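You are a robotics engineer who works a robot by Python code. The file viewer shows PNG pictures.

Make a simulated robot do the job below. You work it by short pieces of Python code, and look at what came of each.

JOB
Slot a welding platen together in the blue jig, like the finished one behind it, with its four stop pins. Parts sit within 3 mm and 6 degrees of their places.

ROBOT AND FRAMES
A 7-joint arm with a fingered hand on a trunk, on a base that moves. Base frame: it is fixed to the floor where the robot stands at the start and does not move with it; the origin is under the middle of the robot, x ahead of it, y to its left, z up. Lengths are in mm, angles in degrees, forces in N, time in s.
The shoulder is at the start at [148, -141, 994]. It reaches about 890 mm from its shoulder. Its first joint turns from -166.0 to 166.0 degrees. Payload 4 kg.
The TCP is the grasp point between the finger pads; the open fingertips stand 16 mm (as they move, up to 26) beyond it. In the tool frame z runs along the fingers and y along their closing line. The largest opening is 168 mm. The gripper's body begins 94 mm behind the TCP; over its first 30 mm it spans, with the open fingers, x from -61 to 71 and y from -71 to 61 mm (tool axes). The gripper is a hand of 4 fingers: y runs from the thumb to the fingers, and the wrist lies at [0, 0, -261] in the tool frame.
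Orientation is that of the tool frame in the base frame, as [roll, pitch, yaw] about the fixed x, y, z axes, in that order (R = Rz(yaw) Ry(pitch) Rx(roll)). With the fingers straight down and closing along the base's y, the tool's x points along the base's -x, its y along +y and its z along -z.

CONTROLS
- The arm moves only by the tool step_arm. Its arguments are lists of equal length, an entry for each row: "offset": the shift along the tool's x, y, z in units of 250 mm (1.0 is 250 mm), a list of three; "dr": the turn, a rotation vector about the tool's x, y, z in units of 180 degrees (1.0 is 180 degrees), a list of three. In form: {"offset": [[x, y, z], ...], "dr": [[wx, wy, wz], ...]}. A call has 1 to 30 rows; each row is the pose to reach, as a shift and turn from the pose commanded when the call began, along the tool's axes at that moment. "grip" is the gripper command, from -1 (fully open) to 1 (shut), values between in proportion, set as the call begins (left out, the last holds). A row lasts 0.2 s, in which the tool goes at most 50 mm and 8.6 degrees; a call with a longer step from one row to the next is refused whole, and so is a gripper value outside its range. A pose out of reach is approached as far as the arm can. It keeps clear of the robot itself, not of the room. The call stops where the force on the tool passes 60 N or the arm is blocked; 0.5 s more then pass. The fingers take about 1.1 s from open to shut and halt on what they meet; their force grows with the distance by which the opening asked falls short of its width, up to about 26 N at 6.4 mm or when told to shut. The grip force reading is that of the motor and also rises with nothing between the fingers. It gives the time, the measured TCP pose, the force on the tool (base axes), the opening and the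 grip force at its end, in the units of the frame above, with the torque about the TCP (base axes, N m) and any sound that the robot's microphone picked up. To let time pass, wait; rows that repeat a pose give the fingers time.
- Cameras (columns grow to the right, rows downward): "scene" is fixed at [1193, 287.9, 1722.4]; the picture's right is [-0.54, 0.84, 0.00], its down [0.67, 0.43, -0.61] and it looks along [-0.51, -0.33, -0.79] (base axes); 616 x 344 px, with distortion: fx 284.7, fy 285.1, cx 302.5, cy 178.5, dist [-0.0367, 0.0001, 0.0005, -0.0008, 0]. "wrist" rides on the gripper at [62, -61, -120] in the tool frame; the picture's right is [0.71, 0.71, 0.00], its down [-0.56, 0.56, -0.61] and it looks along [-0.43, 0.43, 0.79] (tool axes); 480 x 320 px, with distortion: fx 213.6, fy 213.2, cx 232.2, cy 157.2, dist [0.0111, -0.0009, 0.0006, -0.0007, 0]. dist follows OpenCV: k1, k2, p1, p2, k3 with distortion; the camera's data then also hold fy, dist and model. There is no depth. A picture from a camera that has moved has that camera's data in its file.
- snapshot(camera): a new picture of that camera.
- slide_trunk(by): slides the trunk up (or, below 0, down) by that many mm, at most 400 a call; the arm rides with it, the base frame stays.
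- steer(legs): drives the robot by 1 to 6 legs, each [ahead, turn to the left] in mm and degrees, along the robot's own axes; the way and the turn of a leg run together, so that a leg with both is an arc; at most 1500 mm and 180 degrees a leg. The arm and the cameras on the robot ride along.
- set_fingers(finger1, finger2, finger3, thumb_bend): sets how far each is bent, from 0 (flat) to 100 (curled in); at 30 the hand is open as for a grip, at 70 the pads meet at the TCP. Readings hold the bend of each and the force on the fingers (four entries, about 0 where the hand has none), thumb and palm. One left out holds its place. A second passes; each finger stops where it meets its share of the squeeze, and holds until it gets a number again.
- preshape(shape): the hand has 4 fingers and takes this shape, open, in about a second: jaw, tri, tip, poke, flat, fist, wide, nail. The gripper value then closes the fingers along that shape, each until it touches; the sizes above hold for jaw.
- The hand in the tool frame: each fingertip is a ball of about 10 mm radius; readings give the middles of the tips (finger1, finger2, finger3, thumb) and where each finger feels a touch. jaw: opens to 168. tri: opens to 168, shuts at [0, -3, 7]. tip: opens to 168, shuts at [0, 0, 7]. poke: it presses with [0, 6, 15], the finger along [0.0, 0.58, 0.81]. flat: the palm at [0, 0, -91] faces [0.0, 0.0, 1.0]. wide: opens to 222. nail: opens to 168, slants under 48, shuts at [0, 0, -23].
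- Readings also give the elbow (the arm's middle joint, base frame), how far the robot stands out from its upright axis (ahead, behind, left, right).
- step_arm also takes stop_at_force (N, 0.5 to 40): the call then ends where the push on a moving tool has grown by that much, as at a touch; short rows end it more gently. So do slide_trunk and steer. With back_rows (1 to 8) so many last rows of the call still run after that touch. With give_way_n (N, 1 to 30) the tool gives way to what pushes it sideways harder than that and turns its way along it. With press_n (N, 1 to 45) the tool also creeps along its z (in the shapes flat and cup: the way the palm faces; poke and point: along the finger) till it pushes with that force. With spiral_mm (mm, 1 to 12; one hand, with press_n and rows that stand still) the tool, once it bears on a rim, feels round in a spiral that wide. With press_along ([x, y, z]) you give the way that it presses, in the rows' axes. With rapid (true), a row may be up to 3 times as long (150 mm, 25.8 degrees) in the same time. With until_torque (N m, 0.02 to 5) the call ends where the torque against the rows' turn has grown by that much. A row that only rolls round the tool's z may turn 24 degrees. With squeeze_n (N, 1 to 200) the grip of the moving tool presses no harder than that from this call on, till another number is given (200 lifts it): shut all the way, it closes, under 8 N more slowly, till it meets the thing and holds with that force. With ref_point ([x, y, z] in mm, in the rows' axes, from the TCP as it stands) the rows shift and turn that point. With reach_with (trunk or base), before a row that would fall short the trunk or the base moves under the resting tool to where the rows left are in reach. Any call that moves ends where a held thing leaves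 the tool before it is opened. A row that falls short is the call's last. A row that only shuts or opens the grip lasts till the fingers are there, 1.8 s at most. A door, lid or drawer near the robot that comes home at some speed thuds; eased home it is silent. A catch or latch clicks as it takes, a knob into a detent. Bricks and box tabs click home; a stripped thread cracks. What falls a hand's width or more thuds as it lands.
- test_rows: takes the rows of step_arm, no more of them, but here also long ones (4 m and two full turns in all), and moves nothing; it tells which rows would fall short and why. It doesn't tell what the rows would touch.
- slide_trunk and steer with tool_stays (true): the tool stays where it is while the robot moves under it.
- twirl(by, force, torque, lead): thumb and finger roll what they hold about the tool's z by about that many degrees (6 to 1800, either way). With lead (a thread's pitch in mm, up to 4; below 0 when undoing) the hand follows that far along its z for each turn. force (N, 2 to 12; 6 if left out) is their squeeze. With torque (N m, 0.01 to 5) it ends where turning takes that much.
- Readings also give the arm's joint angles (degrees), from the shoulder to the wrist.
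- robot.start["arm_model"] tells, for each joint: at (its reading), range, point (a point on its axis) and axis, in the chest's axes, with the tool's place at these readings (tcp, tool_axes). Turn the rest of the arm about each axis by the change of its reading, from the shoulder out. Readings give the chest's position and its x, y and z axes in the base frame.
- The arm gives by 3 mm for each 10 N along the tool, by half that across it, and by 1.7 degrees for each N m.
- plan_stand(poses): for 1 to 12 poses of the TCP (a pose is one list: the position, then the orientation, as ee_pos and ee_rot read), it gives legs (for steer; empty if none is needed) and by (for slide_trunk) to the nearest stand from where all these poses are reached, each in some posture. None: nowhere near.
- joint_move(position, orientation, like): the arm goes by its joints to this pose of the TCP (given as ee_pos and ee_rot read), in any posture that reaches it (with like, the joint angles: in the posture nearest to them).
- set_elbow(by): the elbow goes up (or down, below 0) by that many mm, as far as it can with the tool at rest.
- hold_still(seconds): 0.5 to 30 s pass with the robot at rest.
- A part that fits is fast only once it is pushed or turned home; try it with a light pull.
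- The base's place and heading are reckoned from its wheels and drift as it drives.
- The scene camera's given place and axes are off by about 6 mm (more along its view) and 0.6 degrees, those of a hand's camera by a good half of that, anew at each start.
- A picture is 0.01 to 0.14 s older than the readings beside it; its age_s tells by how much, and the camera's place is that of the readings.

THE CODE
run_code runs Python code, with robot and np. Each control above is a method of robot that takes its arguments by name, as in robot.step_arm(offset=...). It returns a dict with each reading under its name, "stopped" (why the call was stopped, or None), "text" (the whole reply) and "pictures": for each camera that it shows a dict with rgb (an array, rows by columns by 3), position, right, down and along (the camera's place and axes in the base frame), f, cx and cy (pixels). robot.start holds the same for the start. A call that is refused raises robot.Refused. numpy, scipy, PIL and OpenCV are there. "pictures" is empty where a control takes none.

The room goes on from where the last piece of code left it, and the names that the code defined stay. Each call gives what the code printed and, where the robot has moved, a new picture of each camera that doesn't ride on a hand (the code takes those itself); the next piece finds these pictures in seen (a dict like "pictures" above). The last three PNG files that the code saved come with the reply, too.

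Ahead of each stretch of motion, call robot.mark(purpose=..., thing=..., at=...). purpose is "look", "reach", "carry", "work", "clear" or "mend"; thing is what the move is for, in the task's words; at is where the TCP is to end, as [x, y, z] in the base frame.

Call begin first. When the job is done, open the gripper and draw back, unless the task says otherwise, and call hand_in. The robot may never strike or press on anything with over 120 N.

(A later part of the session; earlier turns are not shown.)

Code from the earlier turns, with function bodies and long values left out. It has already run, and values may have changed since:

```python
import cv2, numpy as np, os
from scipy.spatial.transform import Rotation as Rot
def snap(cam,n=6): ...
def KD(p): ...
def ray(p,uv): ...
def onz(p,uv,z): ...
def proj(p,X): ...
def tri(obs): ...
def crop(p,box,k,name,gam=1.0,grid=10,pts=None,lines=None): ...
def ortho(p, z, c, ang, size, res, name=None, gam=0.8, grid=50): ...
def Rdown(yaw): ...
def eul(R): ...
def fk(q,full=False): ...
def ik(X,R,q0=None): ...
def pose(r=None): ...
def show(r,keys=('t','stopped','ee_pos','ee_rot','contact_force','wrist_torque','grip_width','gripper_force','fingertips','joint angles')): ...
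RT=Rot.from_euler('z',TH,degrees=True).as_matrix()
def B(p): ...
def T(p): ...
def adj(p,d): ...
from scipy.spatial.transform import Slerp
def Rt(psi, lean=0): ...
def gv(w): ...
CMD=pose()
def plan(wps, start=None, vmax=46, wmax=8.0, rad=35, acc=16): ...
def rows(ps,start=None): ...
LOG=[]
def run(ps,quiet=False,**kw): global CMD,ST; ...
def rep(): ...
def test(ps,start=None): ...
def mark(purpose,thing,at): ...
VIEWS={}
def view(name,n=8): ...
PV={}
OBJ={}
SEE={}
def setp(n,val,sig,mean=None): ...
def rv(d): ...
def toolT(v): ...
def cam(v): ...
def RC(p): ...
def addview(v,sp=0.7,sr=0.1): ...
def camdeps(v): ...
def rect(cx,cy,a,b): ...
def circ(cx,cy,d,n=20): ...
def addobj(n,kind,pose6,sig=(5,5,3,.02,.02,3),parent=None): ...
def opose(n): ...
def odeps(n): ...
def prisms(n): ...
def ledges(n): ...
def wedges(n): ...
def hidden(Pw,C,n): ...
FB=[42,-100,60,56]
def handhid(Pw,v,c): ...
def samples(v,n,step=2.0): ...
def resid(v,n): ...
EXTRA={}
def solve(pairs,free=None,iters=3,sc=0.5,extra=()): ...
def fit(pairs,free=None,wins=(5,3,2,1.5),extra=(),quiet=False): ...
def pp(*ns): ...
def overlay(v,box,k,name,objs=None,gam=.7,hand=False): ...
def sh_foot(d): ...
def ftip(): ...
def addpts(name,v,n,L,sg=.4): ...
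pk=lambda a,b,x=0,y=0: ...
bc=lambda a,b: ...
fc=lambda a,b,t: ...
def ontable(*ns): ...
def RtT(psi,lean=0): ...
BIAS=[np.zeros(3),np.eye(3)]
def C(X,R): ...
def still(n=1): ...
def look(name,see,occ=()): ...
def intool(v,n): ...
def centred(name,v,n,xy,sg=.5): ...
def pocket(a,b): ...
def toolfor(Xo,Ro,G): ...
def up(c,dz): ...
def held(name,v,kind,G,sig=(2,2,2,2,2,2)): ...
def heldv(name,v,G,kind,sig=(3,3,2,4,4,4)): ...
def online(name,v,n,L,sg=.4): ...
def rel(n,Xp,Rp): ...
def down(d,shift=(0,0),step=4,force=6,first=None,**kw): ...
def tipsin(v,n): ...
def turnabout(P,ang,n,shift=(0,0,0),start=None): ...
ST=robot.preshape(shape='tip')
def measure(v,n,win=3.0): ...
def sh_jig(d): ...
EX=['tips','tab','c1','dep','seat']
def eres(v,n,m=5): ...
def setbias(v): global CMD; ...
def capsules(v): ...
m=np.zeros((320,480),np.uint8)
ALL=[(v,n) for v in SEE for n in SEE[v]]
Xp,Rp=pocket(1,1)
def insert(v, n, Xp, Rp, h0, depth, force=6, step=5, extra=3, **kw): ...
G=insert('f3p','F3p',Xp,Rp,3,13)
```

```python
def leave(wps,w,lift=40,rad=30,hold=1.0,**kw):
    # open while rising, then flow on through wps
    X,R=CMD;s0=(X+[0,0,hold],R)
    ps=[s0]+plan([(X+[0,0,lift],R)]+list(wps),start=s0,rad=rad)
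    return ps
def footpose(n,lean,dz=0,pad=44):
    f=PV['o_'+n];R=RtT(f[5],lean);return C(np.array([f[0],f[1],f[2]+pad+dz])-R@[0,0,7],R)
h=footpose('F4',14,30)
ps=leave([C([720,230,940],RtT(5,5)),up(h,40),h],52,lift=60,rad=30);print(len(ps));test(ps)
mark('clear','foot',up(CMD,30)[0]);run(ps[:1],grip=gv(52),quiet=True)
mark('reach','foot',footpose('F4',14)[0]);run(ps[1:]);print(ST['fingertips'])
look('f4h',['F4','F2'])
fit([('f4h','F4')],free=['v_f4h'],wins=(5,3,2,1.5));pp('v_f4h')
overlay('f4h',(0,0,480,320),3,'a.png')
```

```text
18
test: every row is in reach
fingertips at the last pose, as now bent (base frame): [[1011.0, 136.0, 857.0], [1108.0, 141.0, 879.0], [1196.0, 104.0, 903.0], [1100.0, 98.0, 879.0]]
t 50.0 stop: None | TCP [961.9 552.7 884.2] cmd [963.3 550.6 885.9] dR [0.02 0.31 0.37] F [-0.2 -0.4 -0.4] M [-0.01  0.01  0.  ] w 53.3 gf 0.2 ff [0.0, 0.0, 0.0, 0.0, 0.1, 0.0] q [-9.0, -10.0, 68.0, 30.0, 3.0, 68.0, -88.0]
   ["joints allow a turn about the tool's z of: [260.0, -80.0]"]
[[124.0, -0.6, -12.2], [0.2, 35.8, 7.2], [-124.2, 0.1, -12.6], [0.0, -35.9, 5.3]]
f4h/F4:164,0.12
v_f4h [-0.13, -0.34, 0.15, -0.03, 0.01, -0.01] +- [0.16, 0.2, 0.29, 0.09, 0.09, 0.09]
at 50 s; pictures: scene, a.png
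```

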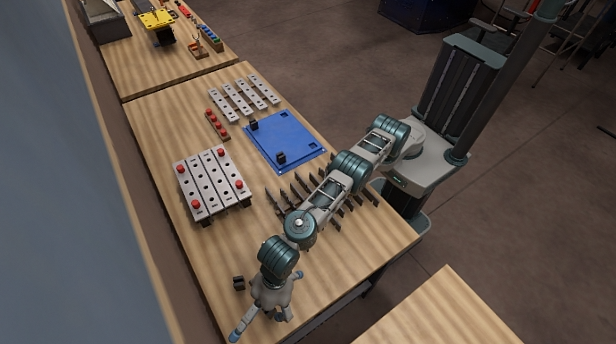

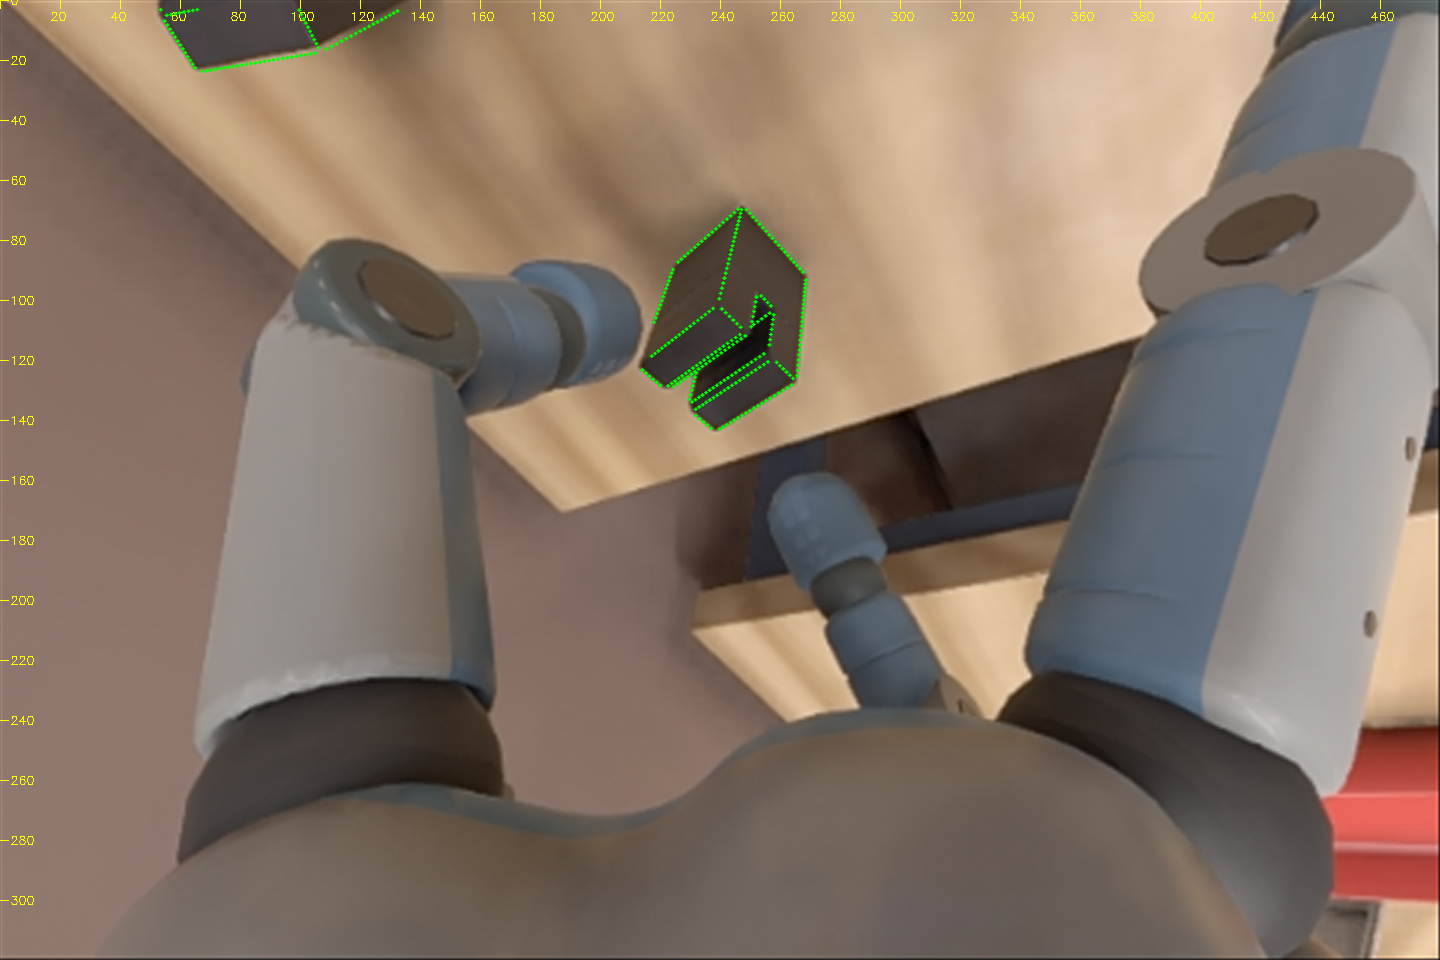

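```python
setbias('f4h')
run(plan([footpose('F4',14,16,42),footpose('F4',14,0,42)],rad=8))
look('f4g',['F4']);fit([('f4g','F4')],free=['v_f4g'],wins=(3,2,1.5));setbias('f4g');G=intool('f4g','F4');print(np.round(G[0],2))
run(still(),grip=gv(20),squeeze_n=16);print(ST['fingertips'])
assert 20<ST['grip_width']<31 and ST['gripper_force']>8
Xp,Rp=pocket(-1,-1);h=C(*toolfor(Xp+[0,0,6],Rp,G))
a=up(CMD,85);a=(a[0]+B([-12,0,0]),a[1])
ps=plan([a,up(h,70),h],rad=35);print(len(ps));test(ps)
mark('carry','foot',up(h,-18)[0])
run(ps);print(ST['fingertips'])
look('f4p',['jig','F4p','A1','A3']);heldv('F4p','f4p',G,'foot',(2,2,2,3,3,3))
fit([('f4p','jig')],free=['v_f4p'],wins=(5,3,2,1.5));fit([('f4p','F4p')],free=['o_F4p'],wins=(4,3,2,1.5));pp('v_f4p','o_F4p');rel('F4p',Xp,Rp)
overlay('f4p',(0,0,480,320),3,'a.png');overlay('f4p',(180,50,310,180),9,'b.png',gam=.55)
```

```text
cmd drift [-1.36  1.62 -2.12] [-0.02  0.29  0.39]
t 51.0 stop: None | TCP [963.5 550.6 854.4] cmd [963.3 550.6 853.9] dR [ 0.    0.41 -0.13] F [-0.8 -0.5  0.2] M [-0.01 -0.01 -0.02] w 53.3 gf 0.0 ff [0.0, 0.0, 0.0, 0.1, 0.0, 0.0] q [-8.0, -11.0, 69.0, 33.0, 3.0, 64.0, -87.0]
   ["joints allow a turn about the tool's z of: [260.0, -80.0]"]
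f4g/F4:192,0.15
cmd drift [-0.9  -0.08  0.68] [-0.02  0.29 -0.08]
[ 9.22 -0.17 48.68]
t 53.0 stop: None | TCP [964.5 550.2 854.2] cmd [962.4 550.5 854.6] dR [ 0.04  0.03 -0.06] F [0.4 1.3 0.6] M [ 0.01 -0.02 -0.02] w 30.4 gf 16.1 ff [0.1, 13.0, 0.0, 0.0, 12.4, 0.0] q [-8.0, -11.0, 69.0, 33.0, 3.0, 64.0, -87.0]
   ['mean force: [0.21, 0.36, 0.02]', 'touch: [-, [-0.7, 14.5, 5.0], -, [0.1, -14.4, 5.5]]', "joints allow a turn about the tool's z of: [260.0, -80.0]"]
[[108.4, 0.2, -0.1], [-0.2, 20.9, 5.2], [-108.0, -0.9, -0.5], [0.5, -22.2, 5.3]]
25
test: every row is in reach
fingertips at the last pose, as now bent (base frame): [[267.0, -301.0, 847.0], [372.0, -324.0, 869.0], [459.0, -385.0, 900.0], [355.0, -364.0, 868.0]]
t 58.4 stop: None | TCP [ 470.9 -170.2  873. ] cmd [ 470.7 -169.9  877.9] dR [-0.04 -0.19 -0.06] F [-0.5  0.8 -3.2] M [-0.03  0.01  0.  ] w 29.9 gf 15.5 ff [0.1, 12.4, 0.0, 0.0, 12.4, 0.0] q [84.0, -17.0, 25.0, 108.0, -17.0, 40.0, -146.0]
   ['touch: [-, [0.3, 14.3, 4.6], -, [0.4, -14.6, 5.2]]', "joints allow a turn about the tool's z of: [330.0, -30.0]"]
[[108.4, 0.2, -0.1], [-0.2, 20.9, 5.2], [-108.0, -0.9, -0.5], [0.5, -22.2, 5.3]]
f4p/jig:260,0.09
f4p/F4p:170,0.22
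v_f4p [1.64, 0.76, 1.0, 0.05, -0.08, -0.03] +- [0.13, 0.11, 0.34, 0.08, 0.08, 0.07]
o_F4p [11.6, -2.12, 47.1, 179.38, -16.21, 179.29] +- [0.21, 0.16, 0.33, 0.19, 0.22, 0.24]
offset [-0.98 -1.66  2.63] tilt [-0.76  2.24  0.6 ]
at 58 s; pictures: scene, a.png, b.png
```

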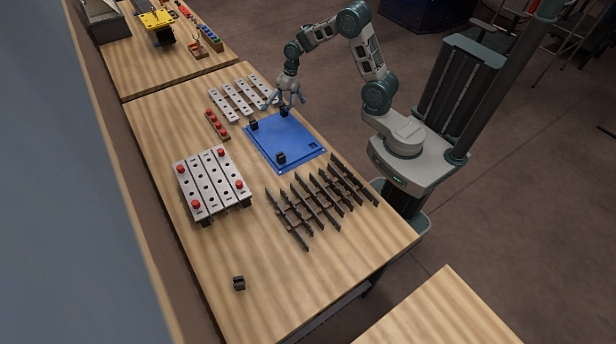

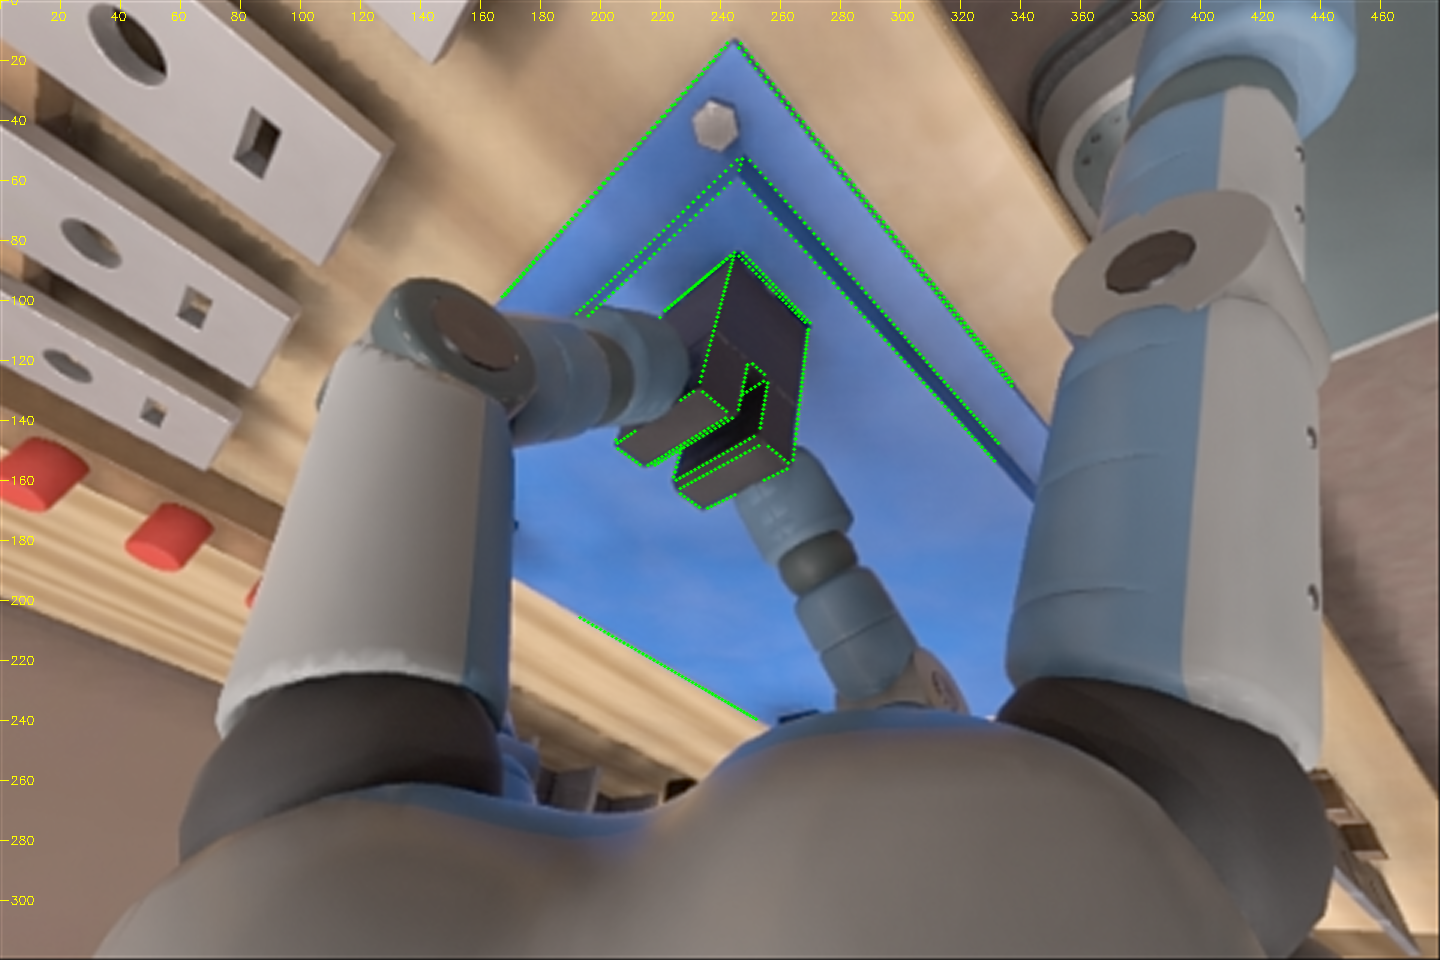

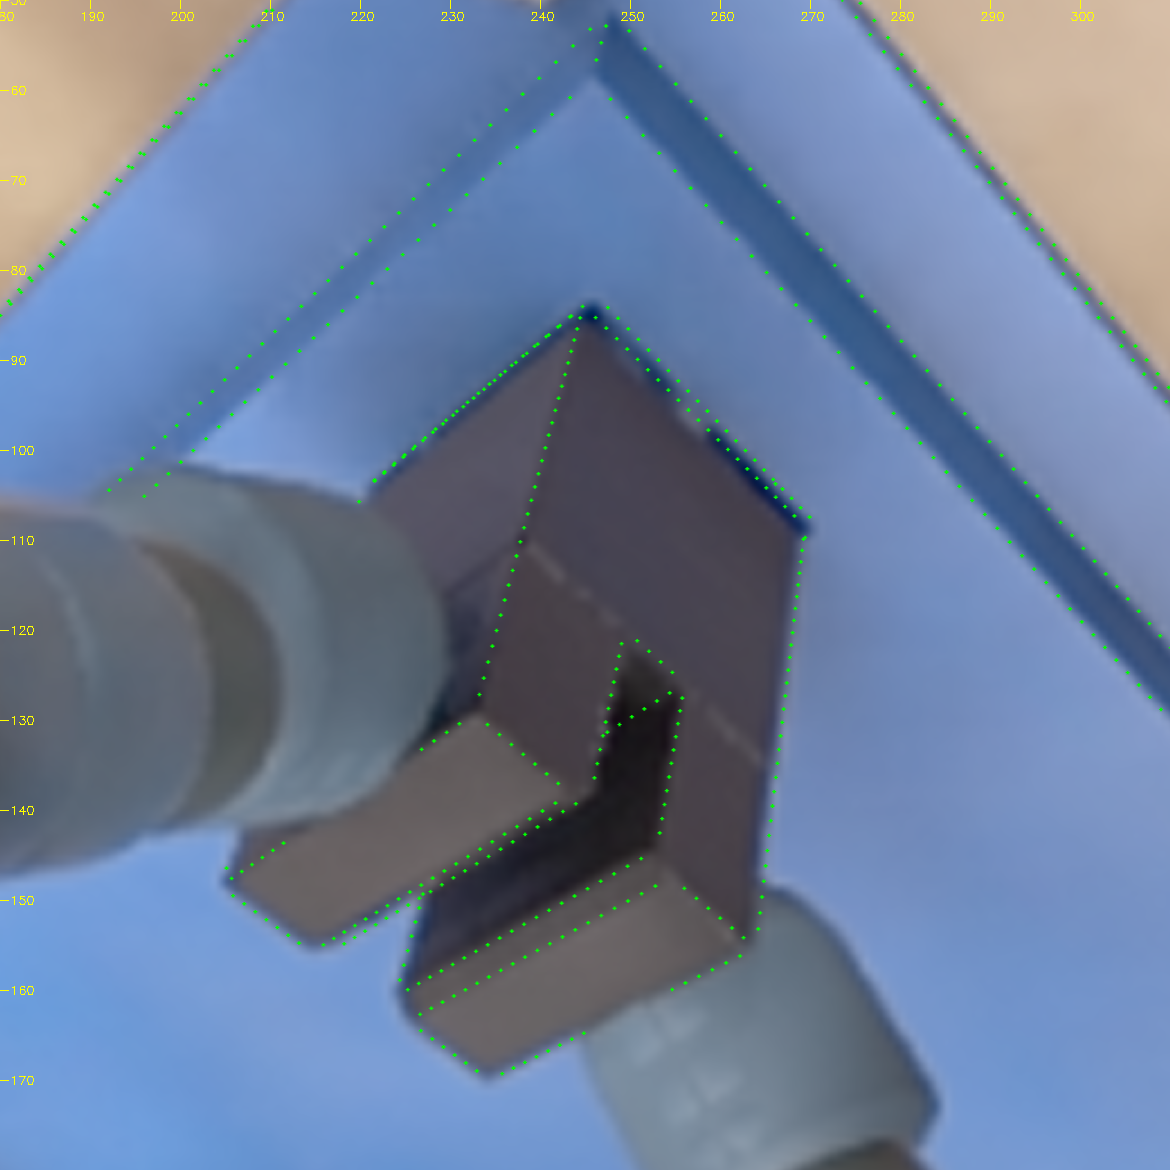

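```python
def setbias(v,k=.3):
    global CMD
    X,R=toolT(v);Rc=RT.T@CMD[1];d=Rot.from_matrix(R@Rc.T).as_rotvec(degrees=True);print('cmd drift',np.round(X-T(CMD[0]),2),np.round(d,2))
    if VIEWS[v].get('used'):k=0
    VIEWS[v]['used']=True
    CMD=(B(X),RT@rv(d*k)@Rc);BIAS[0]=np.zeros(3);BIAS[1]=rv(d*(1-k))
def run(ps,quiet=False,**kw):
    global ST,CMD
    for i in range(0,len(ps),30):
        ch=ps[i:i+30]
        ST=robot.step_arm(**rows(ch),**kw);LOG.append({k:v for k,v in ST.items() if k!='pictures'})
        CMD=(np.array(ch[-1][0]),ch[-1][1])
        if ST['stopped'] or 'press_n' in kw or 'give_way_n' in kw:
            X,R=pose();j=int(np.argmin([np.linalg.norm(p-X) for p,_ in ch]));Rj=ch[j][1]
            CMD=(X,Rj if np.degrees(Rot.from_matrix(R@Rj.T).magnitude())<1 else R)
        if ST['stopped']:break
    if not quiet: rep()
    return ST
_samples=samples
def samples(v,n,step=2.0):
    ei,tt,q,tg=_samples(v,n,step);sk=OBJ[n].get('skip')
    if sk is not None:
        k=~sk(ledges(n))[ei];return ei[k],tt[k],q[k],tg[k]
    return ei,tt,q,tg
nobottom=lambda E:(E[:,:,2]<.1).all(1)
OBJ['F4p']['skip']=nobottom
fit([('f4p','F4p')],free=['o_F4p'],wins=(2,1.5));pp('o_F4p');rel('F4p',Xp,Rp);print(tipsin('f4p','F4p'))
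ALL=[(v,n) for v in SEE for n in SEE[v]]
for n in('F3s','F1s'):OBJ[n]['skip']=nobottom
fit(ALL,wins=(1.5,1.5),extra=EX,quiet=True);pp('he','o_jig','d_jig','d_foot','v_f4p','o_F4p');Xp,Rp=pocket(-1,-1);rel('F4p',Xp,Rp)
crop(cam('f4p'),(210,75,285,125),16,'a.png',gam=.55);OBJ['F4p']['skip']=None;overlay('f4p',(210,75,285,125),16,'b.png',gam=.55);OBJ['F4p']['skip']=nobottom
```

```text
f4p/F4p:134,0.18
o_F4p [10.28, -0.96, 48.35, 179.95, -15.32, 179.52] +- [0.35, 0.42, 0.44, 0.34, 0.29, 0.25]
offset [ 0.6  -0.5   1.73] tilt [-0.13  1.34  0.36]
[[-107.4, 2.0, 20.8], [-1.1, 21.7, 44.5], [101.2, -1.0, 78.4], [-2.1, -21.4, 44.0]]
he [-3.68, -3.92, -2.35, -0.3, 0.25, 0.04] +- [0.34, 0.35, 0.9, 0.05, 0.06, 0.06]
o_jig [553.75, -50.01, 822.03, -0.01, 0.01, 0.11] +- [0.38, 0.36, 0.89, 0.02, 0.02, 0.05]
d_jig [161.67, 240.0, 31.12, 13.19, 218.63, 299.11, 247.58, 338.83, 4.29] +- [0.3, 0.36, 0.1, 0.16, 0.36, 0.39, 0.39, 0.43, 0.32]
d_foot [29.86, 52.55, 7.01, 20.1, 2.02, 1.42] +- [0.07, 0.19, 0.07, 0.14, 0.06, 0.1]
v_f4p [1.15, 0.75, 0.87, 0.06, -0.1, -0.03] +- [0.42, 0.31, 0.41, 0.09, 0.09, 0.07]
o_F4p [10.19, -0.91, 48.79, 180.01, -15.28, 179.52] +- [0.45, 0.5, 0.93, 0.35, 0.3, 0.26]
offset [ 0.52 -0.34  1.59] tilt [-0.05  1.29  0.4 ]
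at 58 s; pictures: a.png, b.png
```

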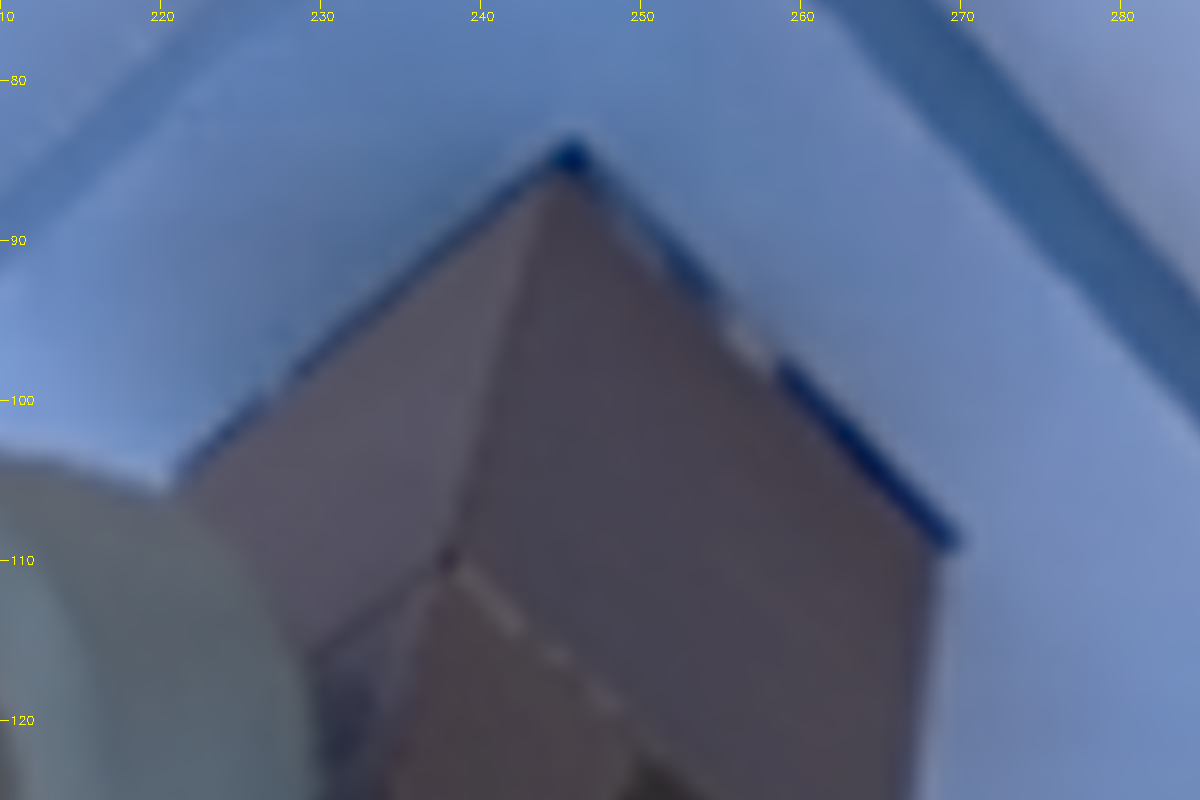

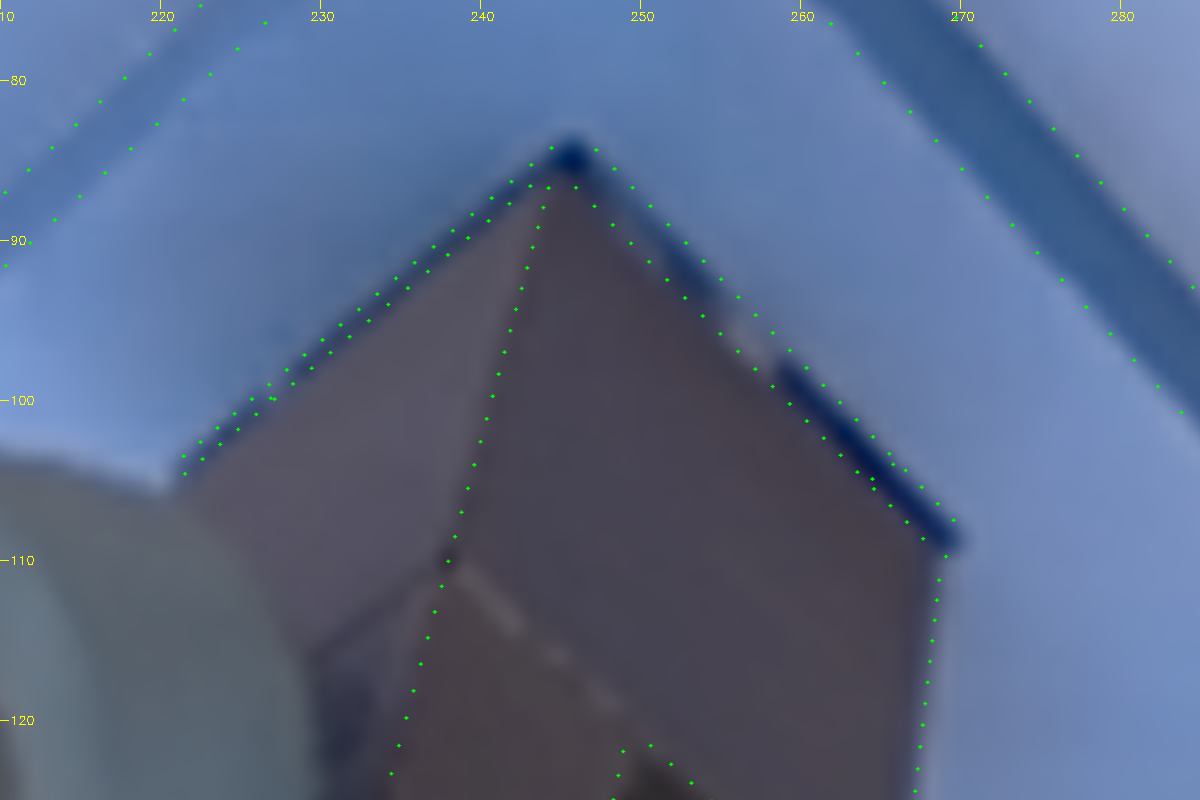

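```python
G=insert('f4p','F4p',Xp,Rp,1.3,12)
look('f4s',['jig','F4s']);heldv('F4s','f4s',G,'foot',(2,2,2,3,3,3));OBJ['F4s']['skip']=nobottom
fit([('f4s','jig')],free=['v_f4s'],wins=(4,3,2,1.5));fit([('f4s','F4s')],free=['o_F4s'],wins=(3,2,1.5));pp('v_f4s','o_F4s');rel('F4s',Xp,Rp)
overlay('f4s',(180,60,310,190),9,'a.png',gam=.55)
```

```text
cmd drift [ 1.    0.28 -4.46] [ 0.01 -0.27 -0.02]
t 59.8 stop: stopped in row 4: the force on the tool changed by as much as was asked; the commanded pose now lies on the row's line, as far along as the tool got | TCP [ 468.2 -170.   873. ] cmd [ 468.2 -170.   873. ] dR [ 0.19 -0.12 -0.17] F [ 0.7 -0.4 -1.5] M [-0.01 -0.02  0.02] w 30.3 gf 15.9 ff [0.0, 13.5, 0.0, 0.0, 13.5, 0.0] q [85.0, -16.0, 26.0, 109.0, -18.0, 39.0, -145.0]
   ['touch: [-, [0.3, 14.5, 5.3], -, [0.0, -15.5, 5.4]]', "joints allow a turn about the tool's z of: [330.0, -30.0]", "stopped in row 4: the force on the tool changed by as much as was asked; the commanded pose now lies on the row's line, as far along as the tool got"]
seat expected at TCP z 859.8
f4s/jig:239,0.09
f4s/F4s:133,0.13
v_f4s [1.45, 0.11, 0.56, 0.03, -0.06, 0.02] +- [0.14, 0.11, 0.35, 0.08, 0.08, 0.06]
o_F4s [11.02, -1.18, 48.26, -180.21, -16.31, 179.57] +- [0.35, 0.38, 0.43, 0.31, 0.28, 0.25]
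offset [-1.05 -0.55  1.22] tilt [ 0.01  0.96 -0.17]
at 60 s; pictures: scene, a.png
```

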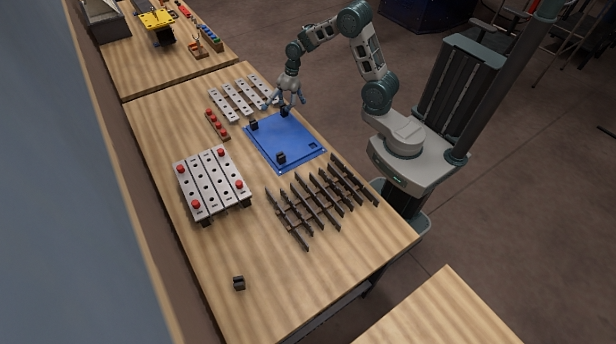

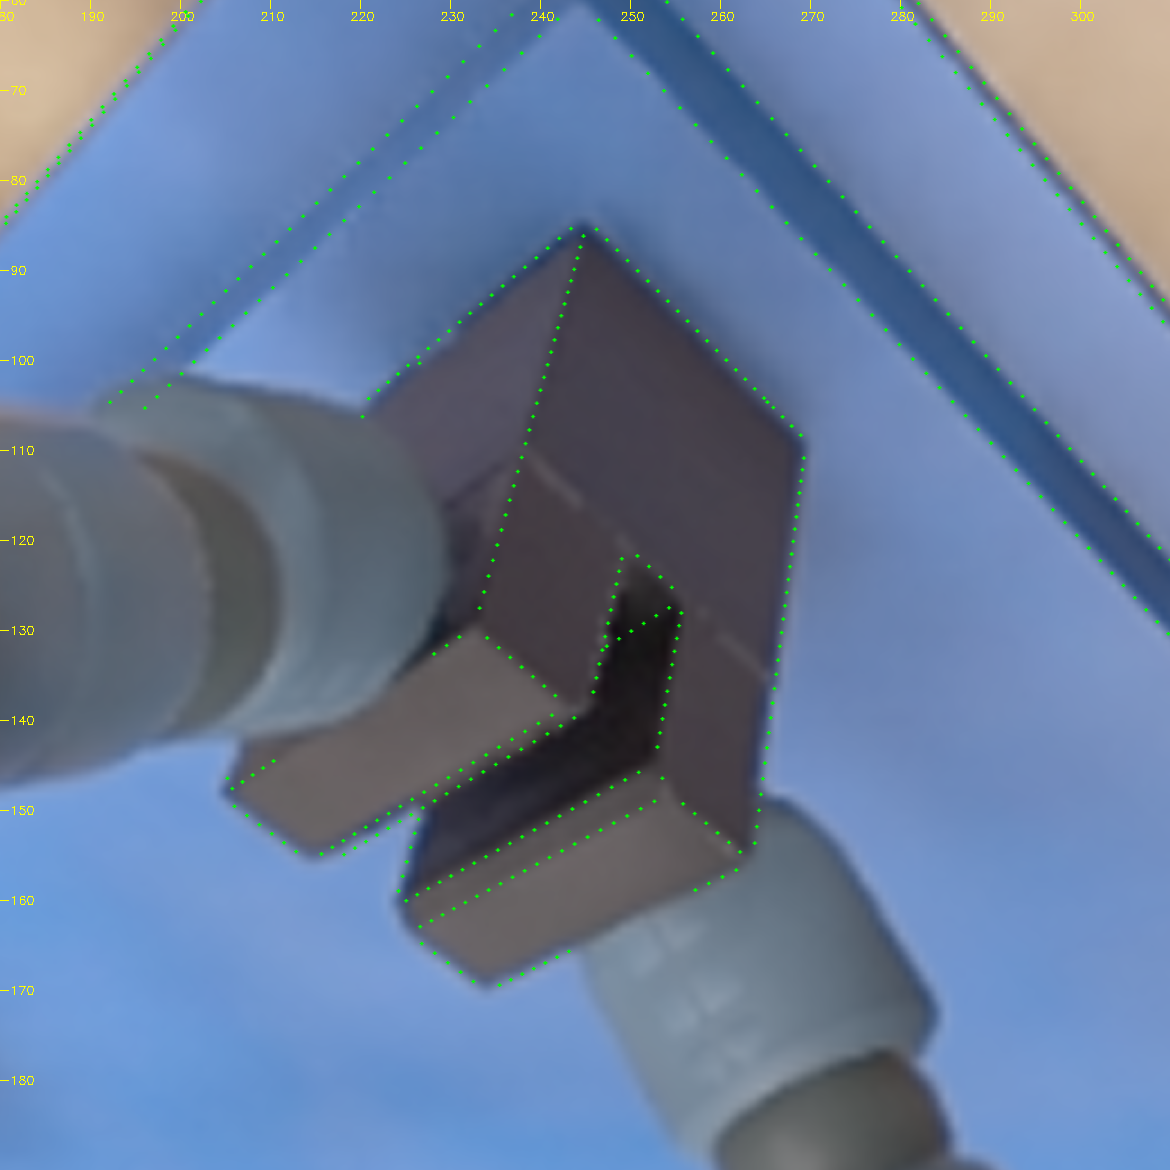

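```python
X,R=CMD;a=(X+B([1.1,.4,.8]),R)
run([a,up(a,-1)]+[up(a,-1-4*(i+1)) for i in range(4)],stop_at_force=6)
look('f4t',['jig','F4t']);heldv('F4t','f4t',intool('f4s','F4s'),'foot',(2,2,2,3,3,3));OBJ['F4t']['skip']=nobottom
fit([('f4t','jig')],free=['v_f4t'],wins=(4,3,2,1.5));fit([('f4t','F4t')],free=['o_F4t'],wins=(3,2,1.5));pp('v_f4t','o_F4t');rel('F4t',Xp,Rp)
overlay('f4t',(180,60,310,190),9,'a.png',gam=.55)
```

```text
t 61.3 stop: None | TCP [ 470.  -169.5  858.4] cmd [ 469.3 -169.6  856.8] dR [ 0.1  -0.22 -0.1 ] F [1.2 0.4 3. ] M [-0.    0.03  0.04] w 30.3 gf 15.9 ff [0.0, 14.0, 0.0, 0.2, 13.9, 0.0] q [85.0, -16.0, 27.0, 109.0, -18.0, 36.0, -146.0]
   ['touch: [-, [0.4, 14.9, 4.9], -, [0.6, -14.9, 4.7]]', "joints allow a turn about the tool's z of: [330.0, -30.0]"]
f4t/jig:203,0.09
f4t/F4t:125,0.11
v_f4t [1.81, 0.99, 0.97, 0.03, -0.06, 0.02] +- [0.16, 0.11, 0.35, 0.08, 0.08, 0.07]
o_F4t [10.09, -1.29, 48.05, 179.8, -15.17, 179.45] +- [0.39, 0.47, 0.47, 0.38, 0.29, 0.26]
offset [  0.91   0.31 -12.33] tilt [-0.1  -0.29  0.02]
at 61 s; pictures: scene, a.png
```

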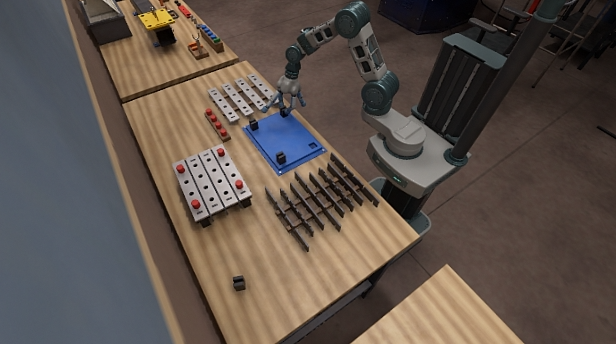

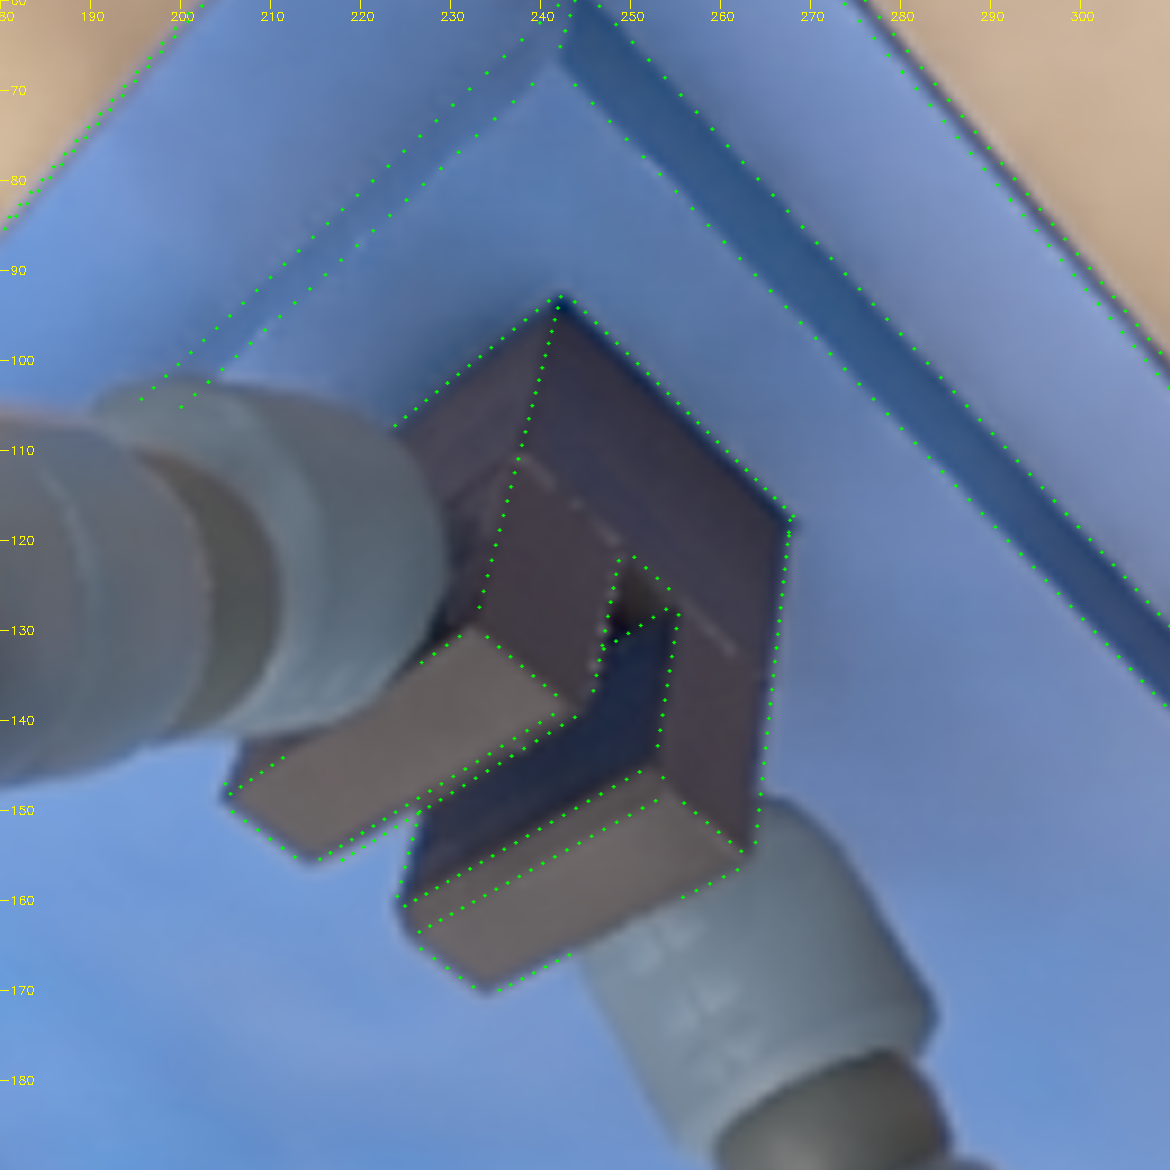

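```python
EXTRA['dep']=(['d_jig'],lambda:np.array([(PV['d_jig'][3]-13)/.6,(PV['d_jig'][8]-4.5)/.5]))
addobj('A4','foot',[-80.5,-120,-13,0,0,0],(1,1,2,.05,.05,2),parent='jig')
fit([('f4h','F2')],free=['o_F2'],wins=(3,2,1.5),extra=['tab']);pp('o_F2')
setbias('f4t');CMD=(CMD[0]-[0,0,1.5],CMD[1])
h=footpose('F2',21,28,45)
a=up(h,55);a=(a[0]+B([-25,-15,0]),a[1])
ps=leave([C([600,50,955],RtT(-8,17)),a,h],52,lift=65,rad=30);print(len(ps));test(ps)
mark('clear','foot',up(CMD,30)[0]);run(ps[:1],grip=gv(52),quiet=True)
mark('reach','foot',footpose('F2',21)[0]);run(ps[1:]);print(ST['fingertips'])
look('f2h',['F2'])
fit([('f2h','F2')],free=['o_F2'],wins=(5,3,2,1.5),extra=['tab']);pp('o_F2')
overlay('f2h',(0,0,480,320),3,'a.png')
```

```text
f4h/F2:48,0.09
o_F2 [1004.24, 429.86, 804.56, 0.0, -0.0, -21.25] +- [0.14, 0.06, 0.1, 0.02, 0.02, 0.29]
cmd drift [1.66 0.82 1.94] [ 0.14 -0.37 -0.05]
23
test: every row is in reach
fingertips at the last pose, as now bent (base frame): [[1018.0, 64.0, 847.0], [1106.0, 6.0, 880.0], [1161.0, -78.0, 924.0], [1076.0, -24.0, 880.0]]
t 67.5 stop: None | TCP [1000.5  429.   883.9] cmd [1001.9  430.8  884.1] dR [ 0.1  -0.26 -0.18] F [ 0.5 -0.1  0.2] M [-0.07 -0.05 -0.04] w 53.6 gf 0.0 ff [0.1, 0.0, 0.0, 0.0, 0.0, 0.0] q [-6.0, -8.0, 66.0, 34.0, 25.0, 60.0, -77.0]
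   ["joints allow a turn about the tool's z of: [260.0, -90.0]"]
[[124.5, -0.1, -13.3], [0.2, 34.6, 6.6], [-124.3, -0.1, -13.0], [0.0, -35.8, 6.2]]
f2h/F2:174,0.13
o_F2 [1003.88, 429.85, 804.52, 0.0, -0.0, -21.46] +- [0.12, 0.05, 0.09, 0.02, 0.02, 0.25]
at 67 s; pictures: scene, a.png
```

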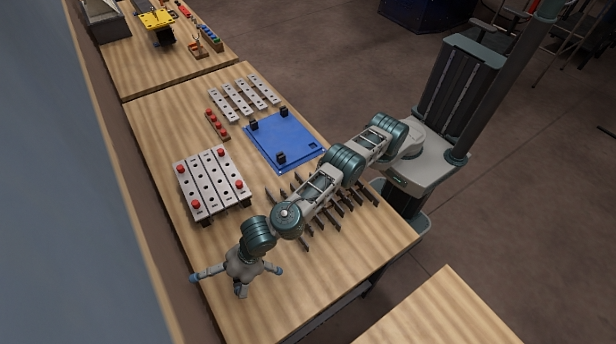

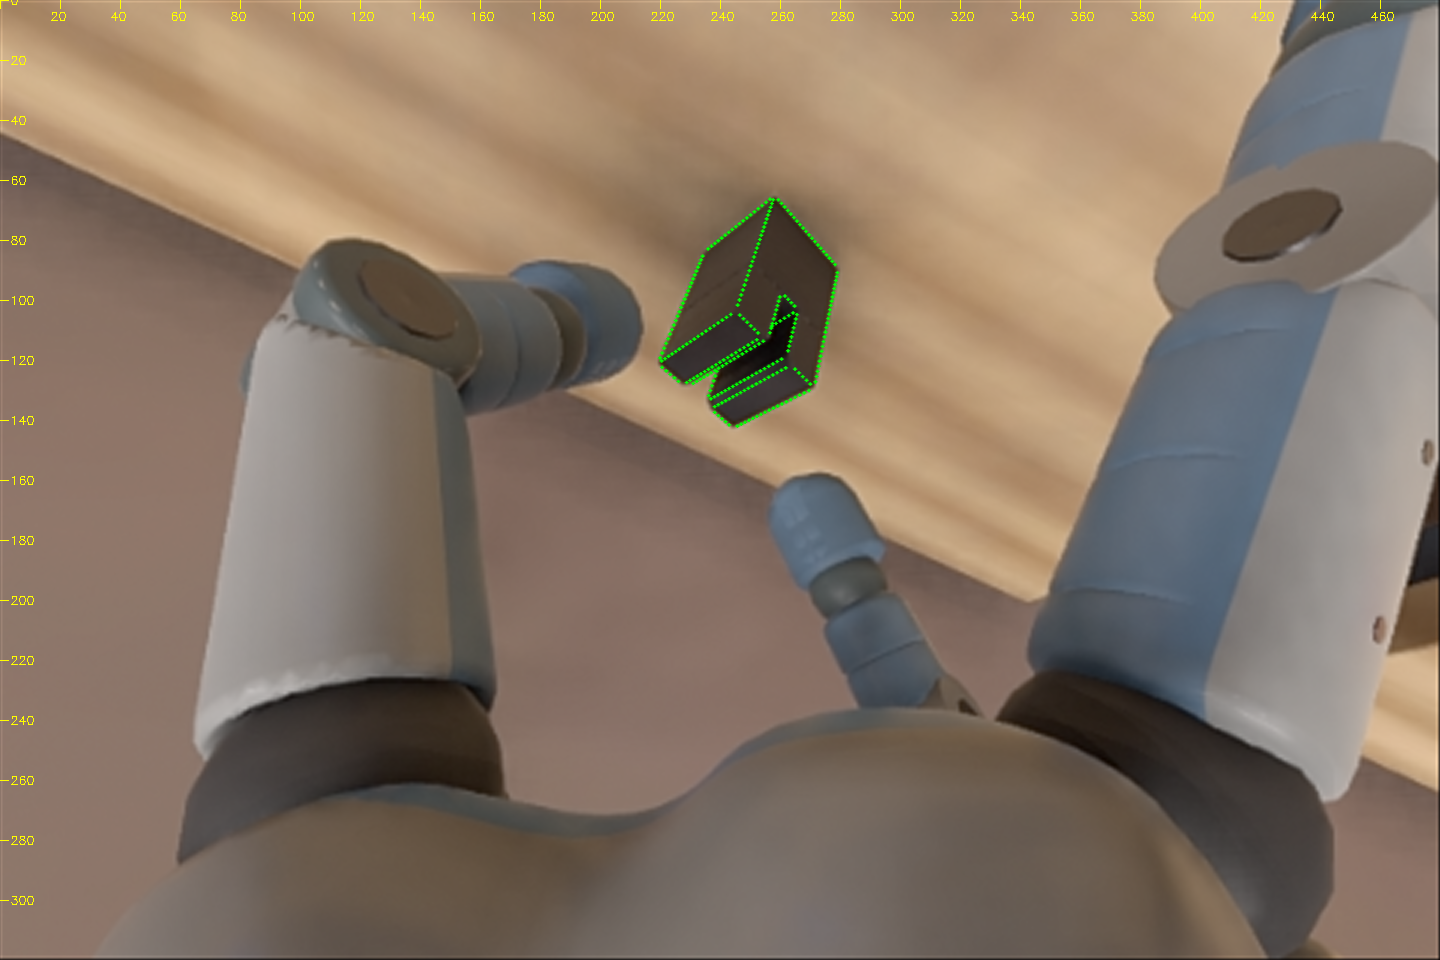

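```python
setbias('f2h')
g=footpose('F2',20.2,0,45);Xo,Ro=opose('F2');Rg=RT.T@g[1];G0=(Rg.T@(Xo-T(g[0])),Rg.T@Ro)
Xp,Rp=pocket(-1,1);h=C(*toolfor(Xp+[0,0,8],Rp,G0))
a=up(g,90);a=(a[0]+B([-20,0,0]),a[1])
t=robot.test_rows(**rows([g]+plan([a,up(h,70),h,up(h,-22)],start=g,rad=35)))['text'];print(t)
assert t.startswith('every')
run(plan([footpose('F2',20.2,14,45),g],rad=8))
look('f2g',['F2']);fit([('f2g','F2')],free=['v_f2g'],wins=(3,2,1.5));setbias('f2g',0);G=intool('f2g','F2');print(np.round(G[0],2))
run(still(),grip=gv(25),squeeze_n=12);print(ST['fingertips'])
assert 20<ST['grip_width']<33 and ST['gripper_force']>7
h=C(*toolfor(Xp+[0,0,8],Rp,G))
ps=plan([a,up(h,70),h],rad=35);print(len(ps))
mark('carry','foot',up(h,-21)[0])
run(ps);print(ST['fingertips'])
look('f2p',['jig','F2p','A3']);heldv('F2p','f2p',G,'foot',(2,2,2,3,3,3))
fit([('f2p','jig')],free=['v_f2p'],wins=(5,3,2,1.5));fit([('f2p','F2p')],free=['o_F2p'],wins=(4,3,2,1.5));pp('v_f2p','o_F2p');rel('F2p',Xp,Rp)
overlay('f2p',(0,0,480,320),3,'a.png');overlay('f2p',(180,50,310,180),9,'b.png',gam=.55)
```

```text
cmd drift [-1.63 -1.35 -0.06] [ 0.11 -0.22 -0.13]
every row is in reach
fingertips at the last pose, as now bent (base frame): [[349.0, -76.0, 829.0], [476.0, -92.0, 853.0], [563.0, -168.0, 914.0], [448.0, -157.0, 854.0]]
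t 68.5 stop: None | TCP [1003.8  431.7  856.8] cmd [1001.6  430.7  856.1] dR [ 0.17 -0.18  0.21] F [-0.1 -1.2  0. ] M [ 0.01  0.01 -0.04] w 53.6 gf 0.1 ff [0.1, 0.0, 0.0, 0.0, 0.1, 0.0] q [-8.0, -6.0, 72.0, 30.0, 24.0, 60.0, -76.0]
   ["joints allow a turn about the tool's z of: [250.0, -90.0]"]
f2g/F2:193,0.11
cmd drift [1.54 0.22 1.1 ] [ 0.19 -0.22  0.15]
[17.2  -0.89 49.79]
t 69.8 stop: None | TCP [1004.1  432.1  856.7] cmd [1003.2  431.   857.2] dR [ 0.17 -0.18  0.21] F [-0.6  0.6  0.4] M [ 0.01 -0.01  0.  ] w 31.7 gf 11.8 ff [0.0, 9.0, 0.0, 0.0, 8.7, 0.0] q [-7.0, -7.0, 71.0, 30.0, 24.0, 60.0, -76.0]
   ['mean force: [0.24, 0.17, 0.4]', 'touch: [-, [-0.5, 14.1, 5.3], -, [0.8, -16.0, 5.6]]', "joints allow a turn about the tool's z of: [250.0, -90.0]"]
[[114.6, 0.8, -4.0], [0.4, 20.4, 5.0], [-113.8, 0.3, -4.6], [0.1, -23.2, 5.2]]
19
t 74.1 stop: None | TCP [471.6  73.3 880.9] cmd [471.6  70.6 882.7] dR [-0.02 -0.   -0.03] F [-0.  -1.2 -3.2] M [0.01 0.01 0.01] w 31.3 gf 12.5 ff [0.0, 8.4, 0.0, 0.0, 8.4, 0.1] q [115.0, -86.0, 4.0, 140.0, -10.0, 18.0, -114.0]
   ['touch: [-, [0.2, 13.2, 5.0], -, [0.6, -15.6, 5.2]]', "joints allow a turn about the tool's z of: [280.0, -50.0]"]
[[97.5, 0.8, 4.7], [0.4, 20.4, 5.0], [-97.1, 0.7, 5.1], [0.1, -23.2, 5.2]]
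f2p/jig:379,0.12
f2p/F2p:158,0.12
v_f2p [0.38, 0.48, 1.32, -0.04, -0.13, 0.09] +- [0.12, 0.19, 0.31, 0.07, 0.08, 0.07]
o_F2p [17.23, -1.9, 50.28, 179.43, -20.27, -179.77] +- [0.16, 0.15, 0.31, 0.18, 0.19, 0.24]
offset [-0.19  1.93  6.51] tilt [-0.65  0.17 -0.1 ]
at 74 s; pictures: scene, a.png, b.png
```

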